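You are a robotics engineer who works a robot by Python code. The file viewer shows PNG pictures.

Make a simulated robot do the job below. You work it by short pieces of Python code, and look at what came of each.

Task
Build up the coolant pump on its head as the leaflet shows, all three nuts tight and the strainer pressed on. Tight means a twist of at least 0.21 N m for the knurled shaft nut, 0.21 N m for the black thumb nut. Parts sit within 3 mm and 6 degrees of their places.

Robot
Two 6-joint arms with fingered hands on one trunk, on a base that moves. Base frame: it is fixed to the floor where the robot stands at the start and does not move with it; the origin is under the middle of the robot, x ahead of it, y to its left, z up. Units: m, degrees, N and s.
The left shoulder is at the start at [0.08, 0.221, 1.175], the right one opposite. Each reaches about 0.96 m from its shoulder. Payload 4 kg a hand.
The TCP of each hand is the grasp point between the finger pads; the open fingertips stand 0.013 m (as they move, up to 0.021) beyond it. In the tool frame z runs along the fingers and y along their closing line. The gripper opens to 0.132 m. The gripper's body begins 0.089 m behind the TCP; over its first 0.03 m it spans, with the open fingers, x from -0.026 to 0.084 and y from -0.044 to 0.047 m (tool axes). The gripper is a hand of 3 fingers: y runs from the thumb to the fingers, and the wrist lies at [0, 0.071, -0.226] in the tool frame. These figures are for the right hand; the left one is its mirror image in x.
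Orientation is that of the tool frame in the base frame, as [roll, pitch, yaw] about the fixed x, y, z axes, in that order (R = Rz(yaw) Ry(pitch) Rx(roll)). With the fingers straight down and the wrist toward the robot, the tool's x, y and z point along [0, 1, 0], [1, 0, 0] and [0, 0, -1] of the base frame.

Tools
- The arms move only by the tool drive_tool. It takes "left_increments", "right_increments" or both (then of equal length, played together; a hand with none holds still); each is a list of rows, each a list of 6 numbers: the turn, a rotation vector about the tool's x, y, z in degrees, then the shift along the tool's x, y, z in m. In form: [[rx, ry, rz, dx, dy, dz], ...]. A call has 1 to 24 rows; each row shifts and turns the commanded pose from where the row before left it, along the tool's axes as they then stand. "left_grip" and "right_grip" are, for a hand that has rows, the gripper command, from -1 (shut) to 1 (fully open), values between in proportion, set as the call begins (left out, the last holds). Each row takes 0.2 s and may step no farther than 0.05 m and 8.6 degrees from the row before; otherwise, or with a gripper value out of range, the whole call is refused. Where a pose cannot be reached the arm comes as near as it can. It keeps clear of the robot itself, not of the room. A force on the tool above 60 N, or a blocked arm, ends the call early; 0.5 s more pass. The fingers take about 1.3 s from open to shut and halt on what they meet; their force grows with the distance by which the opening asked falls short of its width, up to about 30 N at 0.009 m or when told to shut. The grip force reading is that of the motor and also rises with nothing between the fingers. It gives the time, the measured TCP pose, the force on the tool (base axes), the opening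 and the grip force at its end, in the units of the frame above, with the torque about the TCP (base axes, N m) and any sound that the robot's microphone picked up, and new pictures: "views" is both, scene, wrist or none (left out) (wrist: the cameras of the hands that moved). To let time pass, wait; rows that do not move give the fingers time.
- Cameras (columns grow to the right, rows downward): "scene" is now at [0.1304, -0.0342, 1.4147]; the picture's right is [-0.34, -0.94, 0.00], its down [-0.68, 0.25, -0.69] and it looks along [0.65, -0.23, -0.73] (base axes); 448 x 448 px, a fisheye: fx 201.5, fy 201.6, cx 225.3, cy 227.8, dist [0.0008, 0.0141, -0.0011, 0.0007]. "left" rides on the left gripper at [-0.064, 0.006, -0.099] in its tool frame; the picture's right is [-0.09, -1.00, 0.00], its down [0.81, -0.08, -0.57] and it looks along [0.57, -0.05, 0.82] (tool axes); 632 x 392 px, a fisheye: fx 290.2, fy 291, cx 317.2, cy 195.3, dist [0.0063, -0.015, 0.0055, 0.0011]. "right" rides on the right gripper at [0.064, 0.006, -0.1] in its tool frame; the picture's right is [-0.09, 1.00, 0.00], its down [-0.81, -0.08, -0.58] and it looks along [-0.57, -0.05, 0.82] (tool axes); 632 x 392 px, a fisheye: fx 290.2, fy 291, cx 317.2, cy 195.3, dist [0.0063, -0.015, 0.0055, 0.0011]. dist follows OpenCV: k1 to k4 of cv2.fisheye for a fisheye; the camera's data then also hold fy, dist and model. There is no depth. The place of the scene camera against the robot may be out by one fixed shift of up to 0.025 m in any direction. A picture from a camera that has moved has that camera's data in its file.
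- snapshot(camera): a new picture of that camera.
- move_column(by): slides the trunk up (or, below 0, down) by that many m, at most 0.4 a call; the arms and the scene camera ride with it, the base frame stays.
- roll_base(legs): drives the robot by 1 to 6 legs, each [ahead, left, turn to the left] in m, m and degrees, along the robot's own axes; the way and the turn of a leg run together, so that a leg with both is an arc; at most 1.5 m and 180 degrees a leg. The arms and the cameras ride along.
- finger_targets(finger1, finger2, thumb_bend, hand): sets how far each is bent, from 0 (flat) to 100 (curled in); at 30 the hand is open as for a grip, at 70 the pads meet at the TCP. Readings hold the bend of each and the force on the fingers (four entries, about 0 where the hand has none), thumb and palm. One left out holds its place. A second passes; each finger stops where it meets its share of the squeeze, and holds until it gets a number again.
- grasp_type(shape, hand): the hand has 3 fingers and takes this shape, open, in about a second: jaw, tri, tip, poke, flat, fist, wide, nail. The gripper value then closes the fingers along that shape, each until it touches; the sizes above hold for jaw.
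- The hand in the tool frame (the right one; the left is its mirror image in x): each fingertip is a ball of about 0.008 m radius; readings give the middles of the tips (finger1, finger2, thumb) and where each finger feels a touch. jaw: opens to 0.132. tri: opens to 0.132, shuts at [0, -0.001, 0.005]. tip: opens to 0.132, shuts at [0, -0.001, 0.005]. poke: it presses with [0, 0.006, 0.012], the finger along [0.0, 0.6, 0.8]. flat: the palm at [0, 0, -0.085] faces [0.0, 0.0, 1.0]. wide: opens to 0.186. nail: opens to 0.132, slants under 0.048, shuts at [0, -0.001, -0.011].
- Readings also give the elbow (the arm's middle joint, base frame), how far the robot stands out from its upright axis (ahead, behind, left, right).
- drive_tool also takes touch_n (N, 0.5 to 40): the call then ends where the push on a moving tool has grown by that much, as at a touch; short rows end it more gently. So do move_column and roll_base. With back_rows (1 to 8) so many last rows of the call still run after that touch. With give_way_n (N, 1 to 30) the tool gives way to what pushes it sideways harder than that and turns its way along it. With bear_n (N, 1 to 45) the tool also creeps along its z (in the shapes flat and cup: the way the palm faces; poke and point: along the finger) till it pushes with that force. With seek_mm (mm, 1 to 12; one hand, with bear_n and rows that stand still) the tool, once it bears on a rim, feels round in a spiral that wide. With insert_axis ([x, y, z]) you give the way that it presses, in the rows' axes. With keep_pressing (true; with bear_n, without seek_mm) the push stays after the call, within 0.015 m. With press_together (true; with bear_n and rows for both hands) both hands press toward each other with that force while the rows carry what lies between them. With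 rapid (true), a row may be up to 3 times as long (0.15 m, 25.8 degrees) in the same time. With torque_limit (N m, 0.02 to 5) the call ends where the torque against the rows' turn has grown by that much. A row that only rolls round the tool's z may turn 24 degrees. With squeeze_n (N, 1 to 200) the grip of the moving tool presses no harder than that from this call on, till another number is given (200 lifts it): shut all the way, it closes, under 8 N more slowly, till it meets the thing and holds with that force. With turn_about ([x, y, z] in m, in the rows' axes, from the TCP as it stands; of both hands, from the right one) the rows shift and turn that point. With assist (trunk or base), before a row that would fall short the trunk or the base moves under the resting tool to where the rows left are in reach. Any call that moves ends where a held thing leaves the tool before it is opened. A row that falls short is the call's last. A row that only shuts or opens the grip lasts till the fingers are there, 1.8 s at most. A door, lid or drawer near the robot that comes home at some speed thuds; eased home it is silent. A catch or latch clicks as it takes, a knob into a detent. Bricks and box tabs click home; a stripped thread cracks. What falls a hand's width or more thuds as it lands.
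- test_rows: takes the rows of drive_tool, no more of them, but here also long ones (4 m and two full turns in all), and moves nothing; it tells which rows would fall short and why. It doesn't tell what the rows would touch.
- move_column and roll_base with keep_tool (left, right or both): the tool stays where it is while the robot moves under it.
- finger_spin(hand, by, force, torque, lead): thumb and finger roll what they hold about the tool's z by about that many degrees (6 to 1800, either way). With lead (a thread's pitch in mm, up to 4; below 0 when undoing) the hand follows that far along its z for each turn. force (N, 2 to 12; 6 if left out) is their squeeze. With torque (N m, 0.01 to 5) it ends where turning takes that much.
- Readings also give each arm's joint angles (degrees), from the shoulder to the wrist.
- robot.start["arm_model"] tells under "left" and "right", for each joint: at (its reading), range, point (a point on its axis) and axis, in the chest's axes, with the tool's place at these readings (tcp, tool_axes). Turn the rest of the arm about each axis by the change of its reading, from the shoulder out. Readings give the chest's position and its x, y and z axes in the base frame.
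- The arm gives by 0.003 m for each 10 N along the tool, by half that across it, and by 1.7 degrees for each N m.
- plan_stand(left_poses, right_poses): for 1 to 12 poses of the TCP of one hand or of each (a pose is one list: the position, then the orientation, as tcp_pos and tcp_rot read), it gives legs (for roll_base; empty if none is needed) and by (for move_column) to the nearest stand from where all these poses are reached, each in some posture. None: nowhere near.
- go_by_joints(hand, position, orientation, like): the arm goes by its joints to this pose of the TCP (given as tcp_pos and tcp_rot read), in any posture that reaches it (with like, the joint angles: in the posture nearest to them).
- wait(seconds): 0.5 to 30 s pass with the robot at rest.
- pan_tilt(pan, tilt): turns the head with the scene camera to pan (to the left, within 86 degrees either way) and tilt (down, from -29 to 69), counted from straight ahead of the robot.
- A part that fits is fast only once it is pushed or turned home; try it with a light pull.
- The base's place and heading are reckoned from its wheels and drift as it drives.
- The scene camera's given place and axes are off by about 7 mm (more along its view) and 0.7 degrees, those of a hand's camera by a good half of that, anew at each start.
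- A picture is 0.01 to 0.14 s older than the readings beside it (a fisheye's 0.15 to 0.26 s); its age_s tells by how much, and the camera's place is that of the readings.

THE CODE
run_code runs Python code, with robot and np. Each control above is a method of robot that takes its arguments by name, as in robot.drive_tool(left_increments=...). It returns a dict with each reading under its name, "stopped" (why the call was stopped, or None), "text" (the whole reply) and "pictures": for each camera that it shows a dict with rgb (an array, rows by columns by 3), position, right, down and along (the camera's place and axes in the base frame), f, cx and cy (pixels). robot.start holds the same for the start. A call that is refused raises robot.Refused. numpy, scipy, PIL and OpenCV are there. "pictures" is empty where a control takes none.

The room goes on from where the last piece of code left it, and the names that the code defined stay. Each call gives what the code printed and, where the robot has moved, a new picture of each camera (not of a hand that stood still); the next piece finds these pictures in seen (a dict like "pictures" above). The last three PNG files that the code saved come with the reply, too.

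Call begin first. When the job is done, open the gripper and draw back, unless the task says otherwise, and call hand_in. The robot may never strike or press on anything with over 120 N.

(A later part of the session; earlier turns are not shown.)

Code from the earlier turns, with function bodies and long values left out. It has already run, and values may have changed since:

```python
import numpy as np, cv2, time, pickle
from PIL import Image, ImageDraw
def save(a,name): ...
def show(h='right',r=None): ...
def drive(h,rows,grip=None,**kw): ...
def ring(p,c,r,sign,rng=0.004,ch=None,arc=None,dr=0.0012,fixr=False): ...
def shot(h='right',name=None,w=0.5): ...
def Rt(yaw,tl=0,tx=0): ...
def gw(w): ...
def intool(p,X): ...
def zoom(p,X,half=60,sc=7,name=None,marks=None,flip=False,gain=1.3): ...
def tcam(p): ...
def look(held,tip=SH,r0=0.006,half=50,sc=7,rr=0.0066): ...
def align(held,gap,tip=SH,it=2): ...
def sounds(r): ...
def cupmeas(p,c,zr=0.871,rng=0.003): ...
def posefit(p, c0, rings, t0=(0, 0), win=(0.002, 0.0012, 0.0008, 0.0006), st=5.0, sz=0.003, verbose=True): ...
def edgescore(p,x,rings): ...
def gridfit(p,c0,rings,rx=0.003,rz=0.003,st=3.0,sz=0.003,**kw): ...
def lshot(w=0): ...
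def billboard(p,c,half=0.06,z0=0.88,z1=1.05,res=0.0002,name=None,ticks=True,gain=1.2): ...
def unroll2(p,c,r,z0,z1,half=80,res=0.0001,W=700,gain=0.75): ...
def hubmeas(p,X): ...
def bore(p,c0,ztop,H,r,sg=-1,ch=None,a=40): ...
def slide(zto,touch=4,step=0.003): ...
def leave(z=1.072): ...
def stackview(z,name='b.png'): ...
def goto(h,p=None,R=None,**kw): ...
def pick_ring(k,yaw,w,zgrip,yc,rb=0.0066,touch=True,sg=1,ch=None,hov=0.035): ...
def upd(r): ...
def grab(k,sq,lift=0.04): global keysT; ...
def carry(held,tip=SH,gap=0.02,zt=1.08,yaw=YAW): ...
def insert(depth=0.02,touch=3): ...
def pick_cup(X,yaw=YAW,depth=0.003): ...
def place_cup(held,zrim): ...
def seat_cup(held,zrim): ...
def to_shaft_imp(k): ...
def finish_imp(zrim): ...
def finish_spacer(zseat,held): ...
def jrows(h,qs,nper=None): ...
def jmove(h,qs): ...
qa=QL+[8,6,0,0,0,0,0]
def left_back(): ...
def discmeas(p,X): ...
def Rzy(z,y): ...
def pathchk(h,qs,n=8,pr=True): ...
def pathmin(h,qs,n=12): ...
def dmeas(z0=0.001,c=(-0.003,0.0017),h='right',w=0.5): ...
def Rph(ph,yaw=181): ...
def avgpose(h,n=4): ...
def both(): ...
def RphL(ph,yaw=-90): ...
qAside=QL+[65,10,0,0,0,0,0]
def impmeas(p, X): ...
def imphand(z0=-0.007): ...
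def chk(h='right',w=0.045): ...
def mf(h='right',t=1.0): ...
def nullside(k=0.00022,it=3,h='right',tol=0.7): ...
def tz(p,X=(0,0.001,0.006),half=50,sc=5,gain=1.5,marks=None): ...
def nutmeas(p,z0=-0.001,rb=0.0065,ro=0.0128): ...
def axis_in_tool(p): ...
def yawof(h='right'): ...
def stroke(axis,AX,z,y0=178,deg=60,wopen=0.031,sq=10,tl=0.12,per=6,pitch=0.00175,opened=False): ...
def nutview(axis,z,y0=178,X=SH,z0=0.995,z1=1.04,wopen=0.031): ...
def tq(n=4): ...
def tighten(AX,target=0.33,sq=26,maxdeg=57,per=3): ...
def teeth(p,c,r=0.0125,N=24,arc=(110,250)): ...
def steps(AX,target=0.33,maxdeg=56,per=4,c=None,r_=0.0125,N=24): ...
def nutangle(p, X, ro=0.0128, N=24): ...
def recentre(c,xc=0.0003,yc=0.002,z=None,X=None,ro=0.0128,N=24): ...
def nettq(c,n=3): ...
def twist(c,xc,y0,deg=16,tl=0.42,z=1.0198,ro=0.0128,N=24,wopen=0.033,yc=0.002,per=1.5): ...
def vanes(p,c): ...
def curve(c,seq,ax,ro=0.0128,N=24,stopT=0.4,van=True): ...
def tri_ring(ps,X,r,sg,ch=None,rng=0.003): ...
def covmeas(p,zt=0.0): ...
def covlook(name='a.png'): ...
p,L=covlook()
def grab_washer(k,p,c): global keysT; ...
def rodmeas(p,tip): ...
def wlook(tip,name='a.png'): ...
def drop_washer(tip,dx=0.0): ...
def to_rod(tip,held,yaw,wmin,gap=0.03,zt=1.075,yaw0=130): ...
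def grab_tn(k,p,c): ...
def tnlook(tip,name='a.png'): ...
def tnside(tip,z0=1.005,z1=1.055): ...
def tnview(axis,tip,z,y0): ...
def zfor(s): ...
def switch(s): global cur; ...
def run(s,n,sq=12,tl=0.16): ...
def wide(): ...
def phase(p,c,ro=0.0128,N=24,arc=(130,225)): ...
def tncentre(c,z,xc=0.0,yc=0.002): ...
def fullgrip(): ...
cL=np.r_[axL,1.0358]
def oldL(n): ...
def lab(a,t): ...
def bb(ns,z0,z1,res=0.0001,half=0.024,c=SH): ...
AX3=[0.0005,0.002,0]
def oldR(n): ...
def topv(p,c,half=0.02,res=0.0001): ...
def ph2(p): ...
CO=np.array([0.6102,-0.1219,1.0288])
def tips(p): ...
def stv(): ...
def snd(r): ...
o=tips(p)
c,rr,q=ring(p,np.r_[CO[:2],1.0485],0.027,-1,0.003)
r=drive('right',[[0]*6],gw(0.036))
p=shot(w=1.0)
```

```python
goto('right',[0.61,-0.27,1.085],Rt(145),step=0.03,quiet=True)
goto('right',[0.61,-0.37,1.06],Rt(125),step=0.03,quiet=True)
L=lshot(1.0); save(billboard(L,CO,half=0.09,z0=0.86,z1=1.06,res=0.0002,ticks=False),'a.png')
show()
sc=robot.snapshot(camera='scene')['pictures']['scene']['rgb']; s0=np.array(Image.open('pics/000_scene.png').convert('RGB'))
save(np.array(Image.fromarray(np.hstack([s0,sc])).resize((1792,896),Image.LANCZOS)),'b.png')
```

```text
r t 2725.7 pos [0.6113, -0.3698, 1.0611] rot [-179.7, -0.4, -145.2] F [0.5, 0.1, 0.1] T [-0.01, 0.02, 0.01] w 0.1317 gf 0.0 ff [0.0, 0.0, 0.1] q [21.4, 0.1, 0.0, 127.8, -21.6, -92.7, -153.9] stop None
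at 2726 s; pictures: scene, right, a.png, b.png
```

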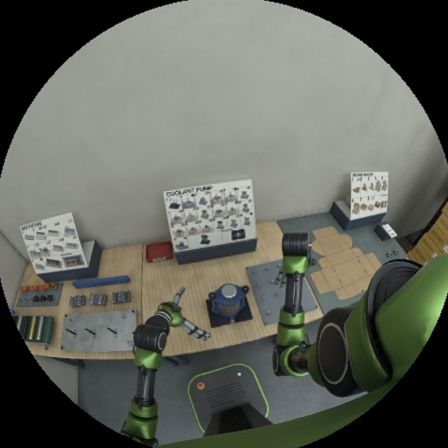

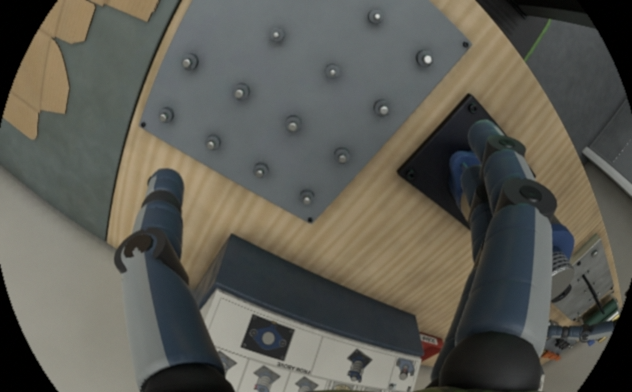

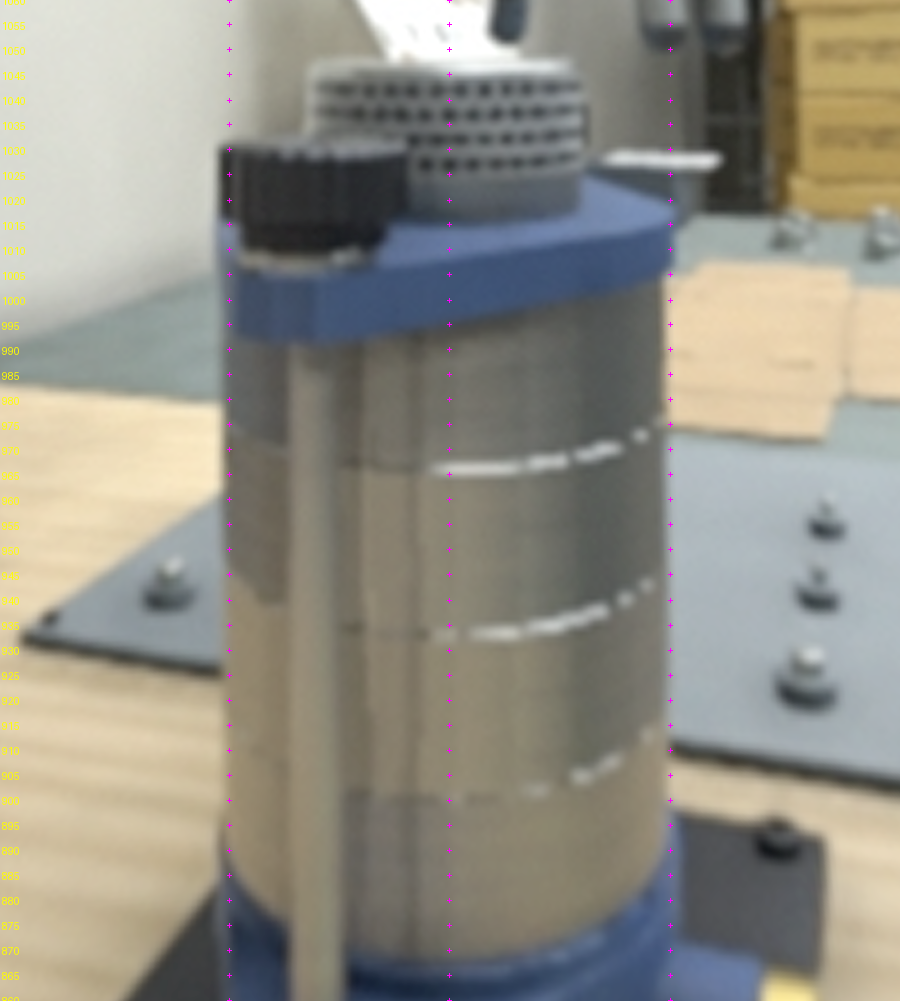

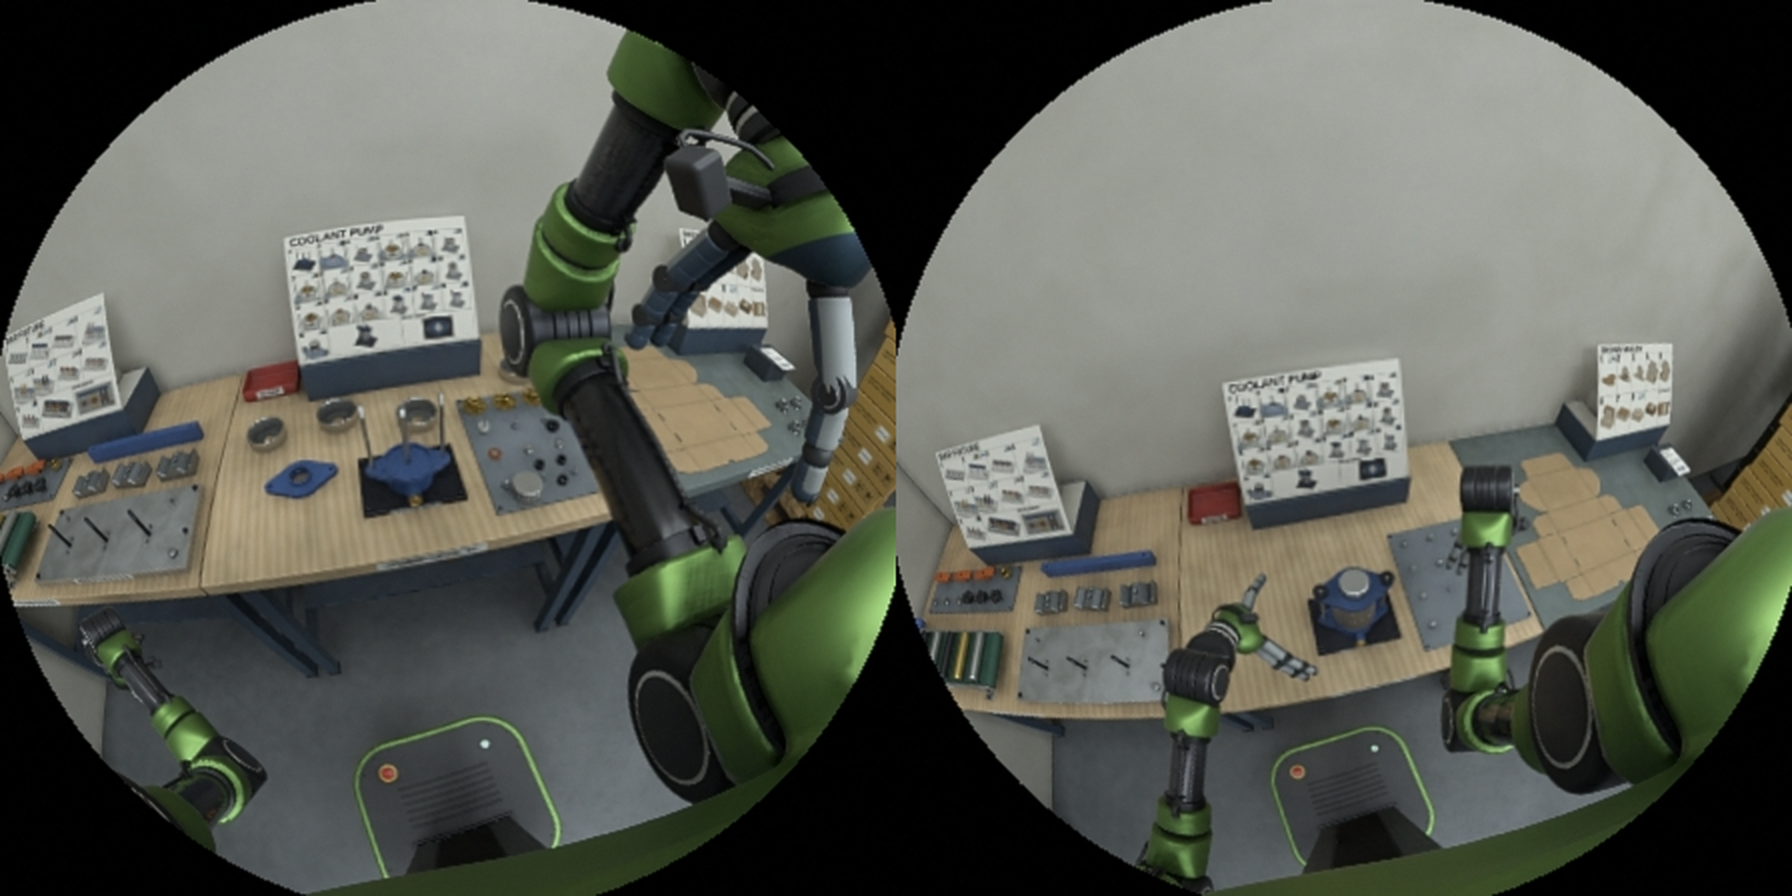

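```python
jmove('left',[qa,qAside]); r=upd(robot.wait(seconds=1.0))
print(r['left_tcp_pos'],r['left_tcp_rot'],r['left_elbow'],r['left_gripper_width'],r['left_mean force'],r['right_tcp_pos'],r['right_gripper_width'],r['stands out'])
```

```text
l t 2730.0 pos [0.6642, 0.4869, 1.0975] rot [-162.1, -48.3, -28.2] F [0.2, 1.1, -1.3] T [0.02, -0.01, 0.02] w 0.1822 gf 0.1 ff [0.1, 0.0, 0.0] q [40.1, -11.9, 0.0, 128.2, 4.8, -47.1, -131.7] stop None
[0.6644, 0.4866, 1.0976] [-161.9, -48.2, -28.3] [0.2259, 0.2263, 1.1094] 0.1822 [0.15, -0.05, 0.11] [0.6103, -0.3709, 1.0618] 0.1317 [0.521, 0.29, 0.565, 0.479]
at 2731 s; pictures: scene, left
```

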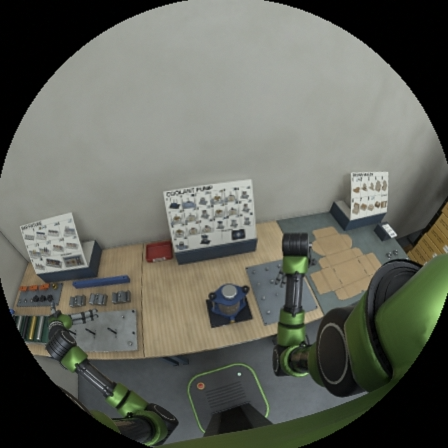

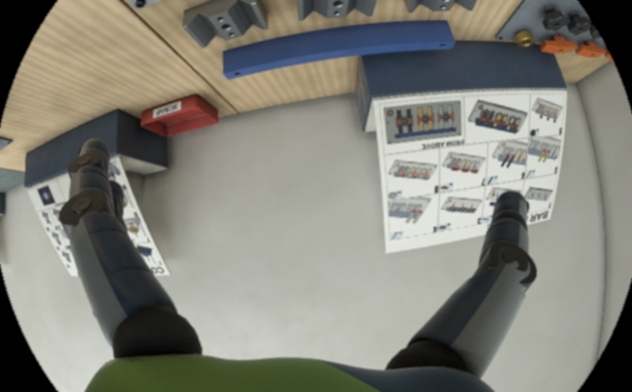

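```python
r=robot.roll_base(legs=[[-0.15,0,0]]); print(r['stopped'],r.get('heard'),r['left_tcp_pos'],r['right_tcp_pos'])
r=robot.wait(seconds=2); print(r.get('heard'),r['left_mean force'],r['right_mean force'])
sc=robot.snapshot(camera='scene')['pictures']['scene']['rgb']
save(np.array(Image.fromarray(sc[170:340,130:340]).resize((1260,1020),Image.LANCZOS)),'a.png')
```

```text
None None [0.5199, 0.4874, 1.097] [0.4655, -0.3703, 1.0618]
None [-0.15, -0.09, 0.03] [0.06, -0.01, 0.12]
at 2735 s; pictures: scene, right, left, a.png
```

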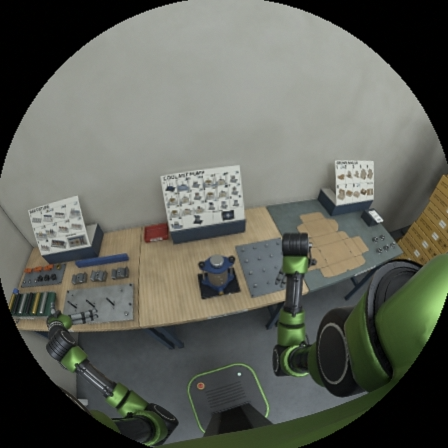

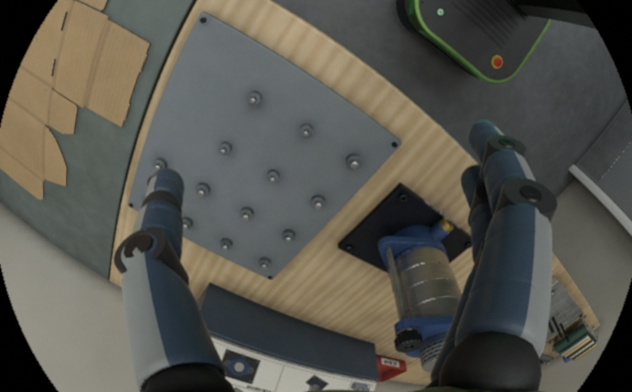

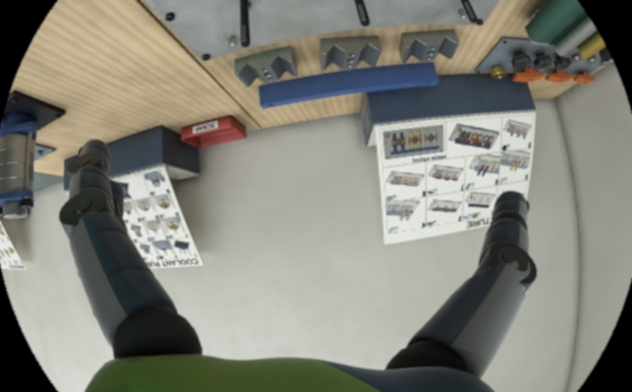

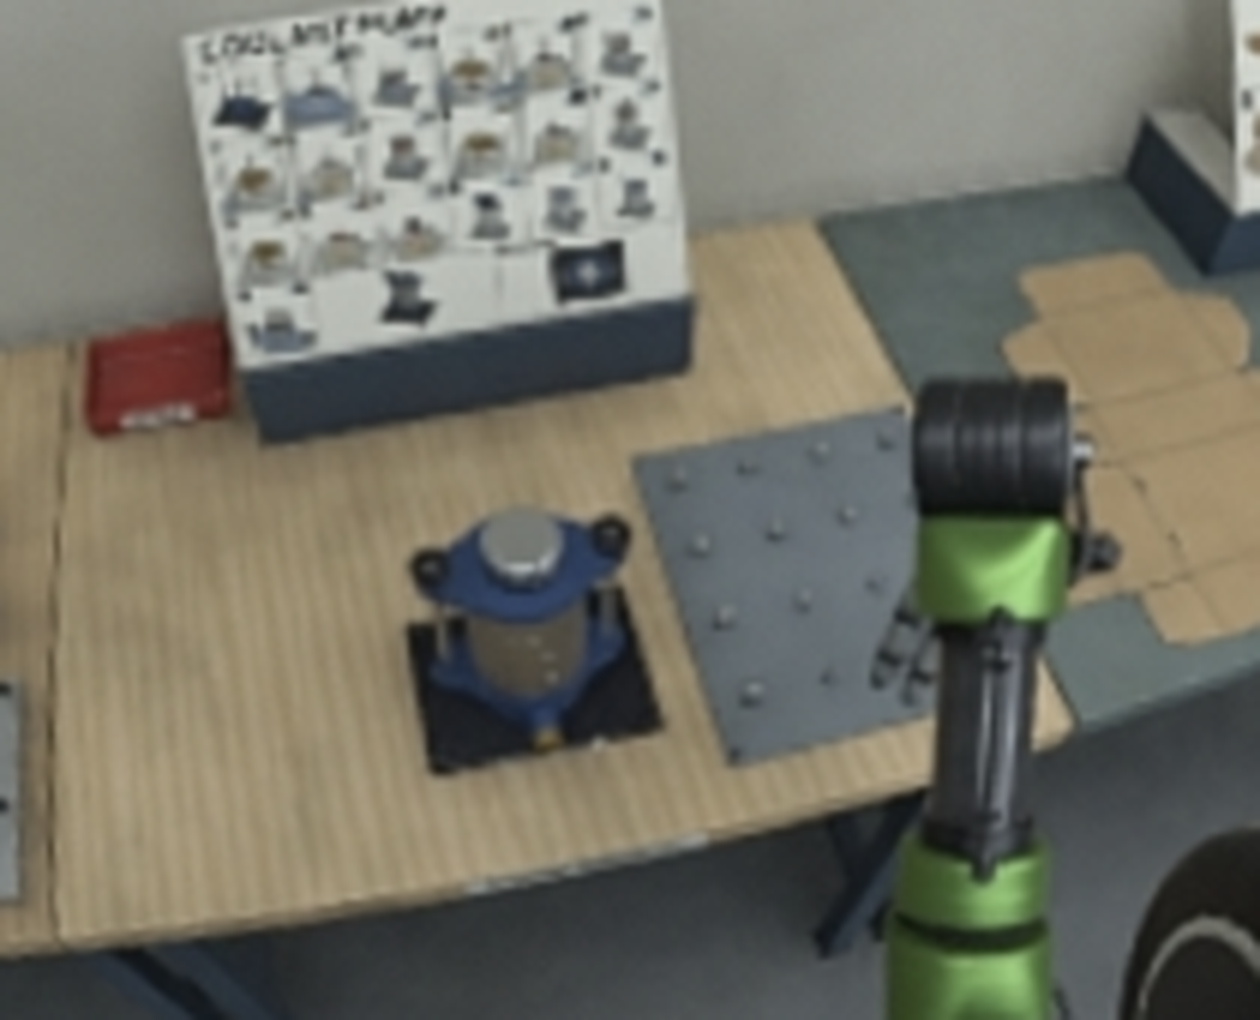

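Request:
hand_in()

```text
Handed in.
```

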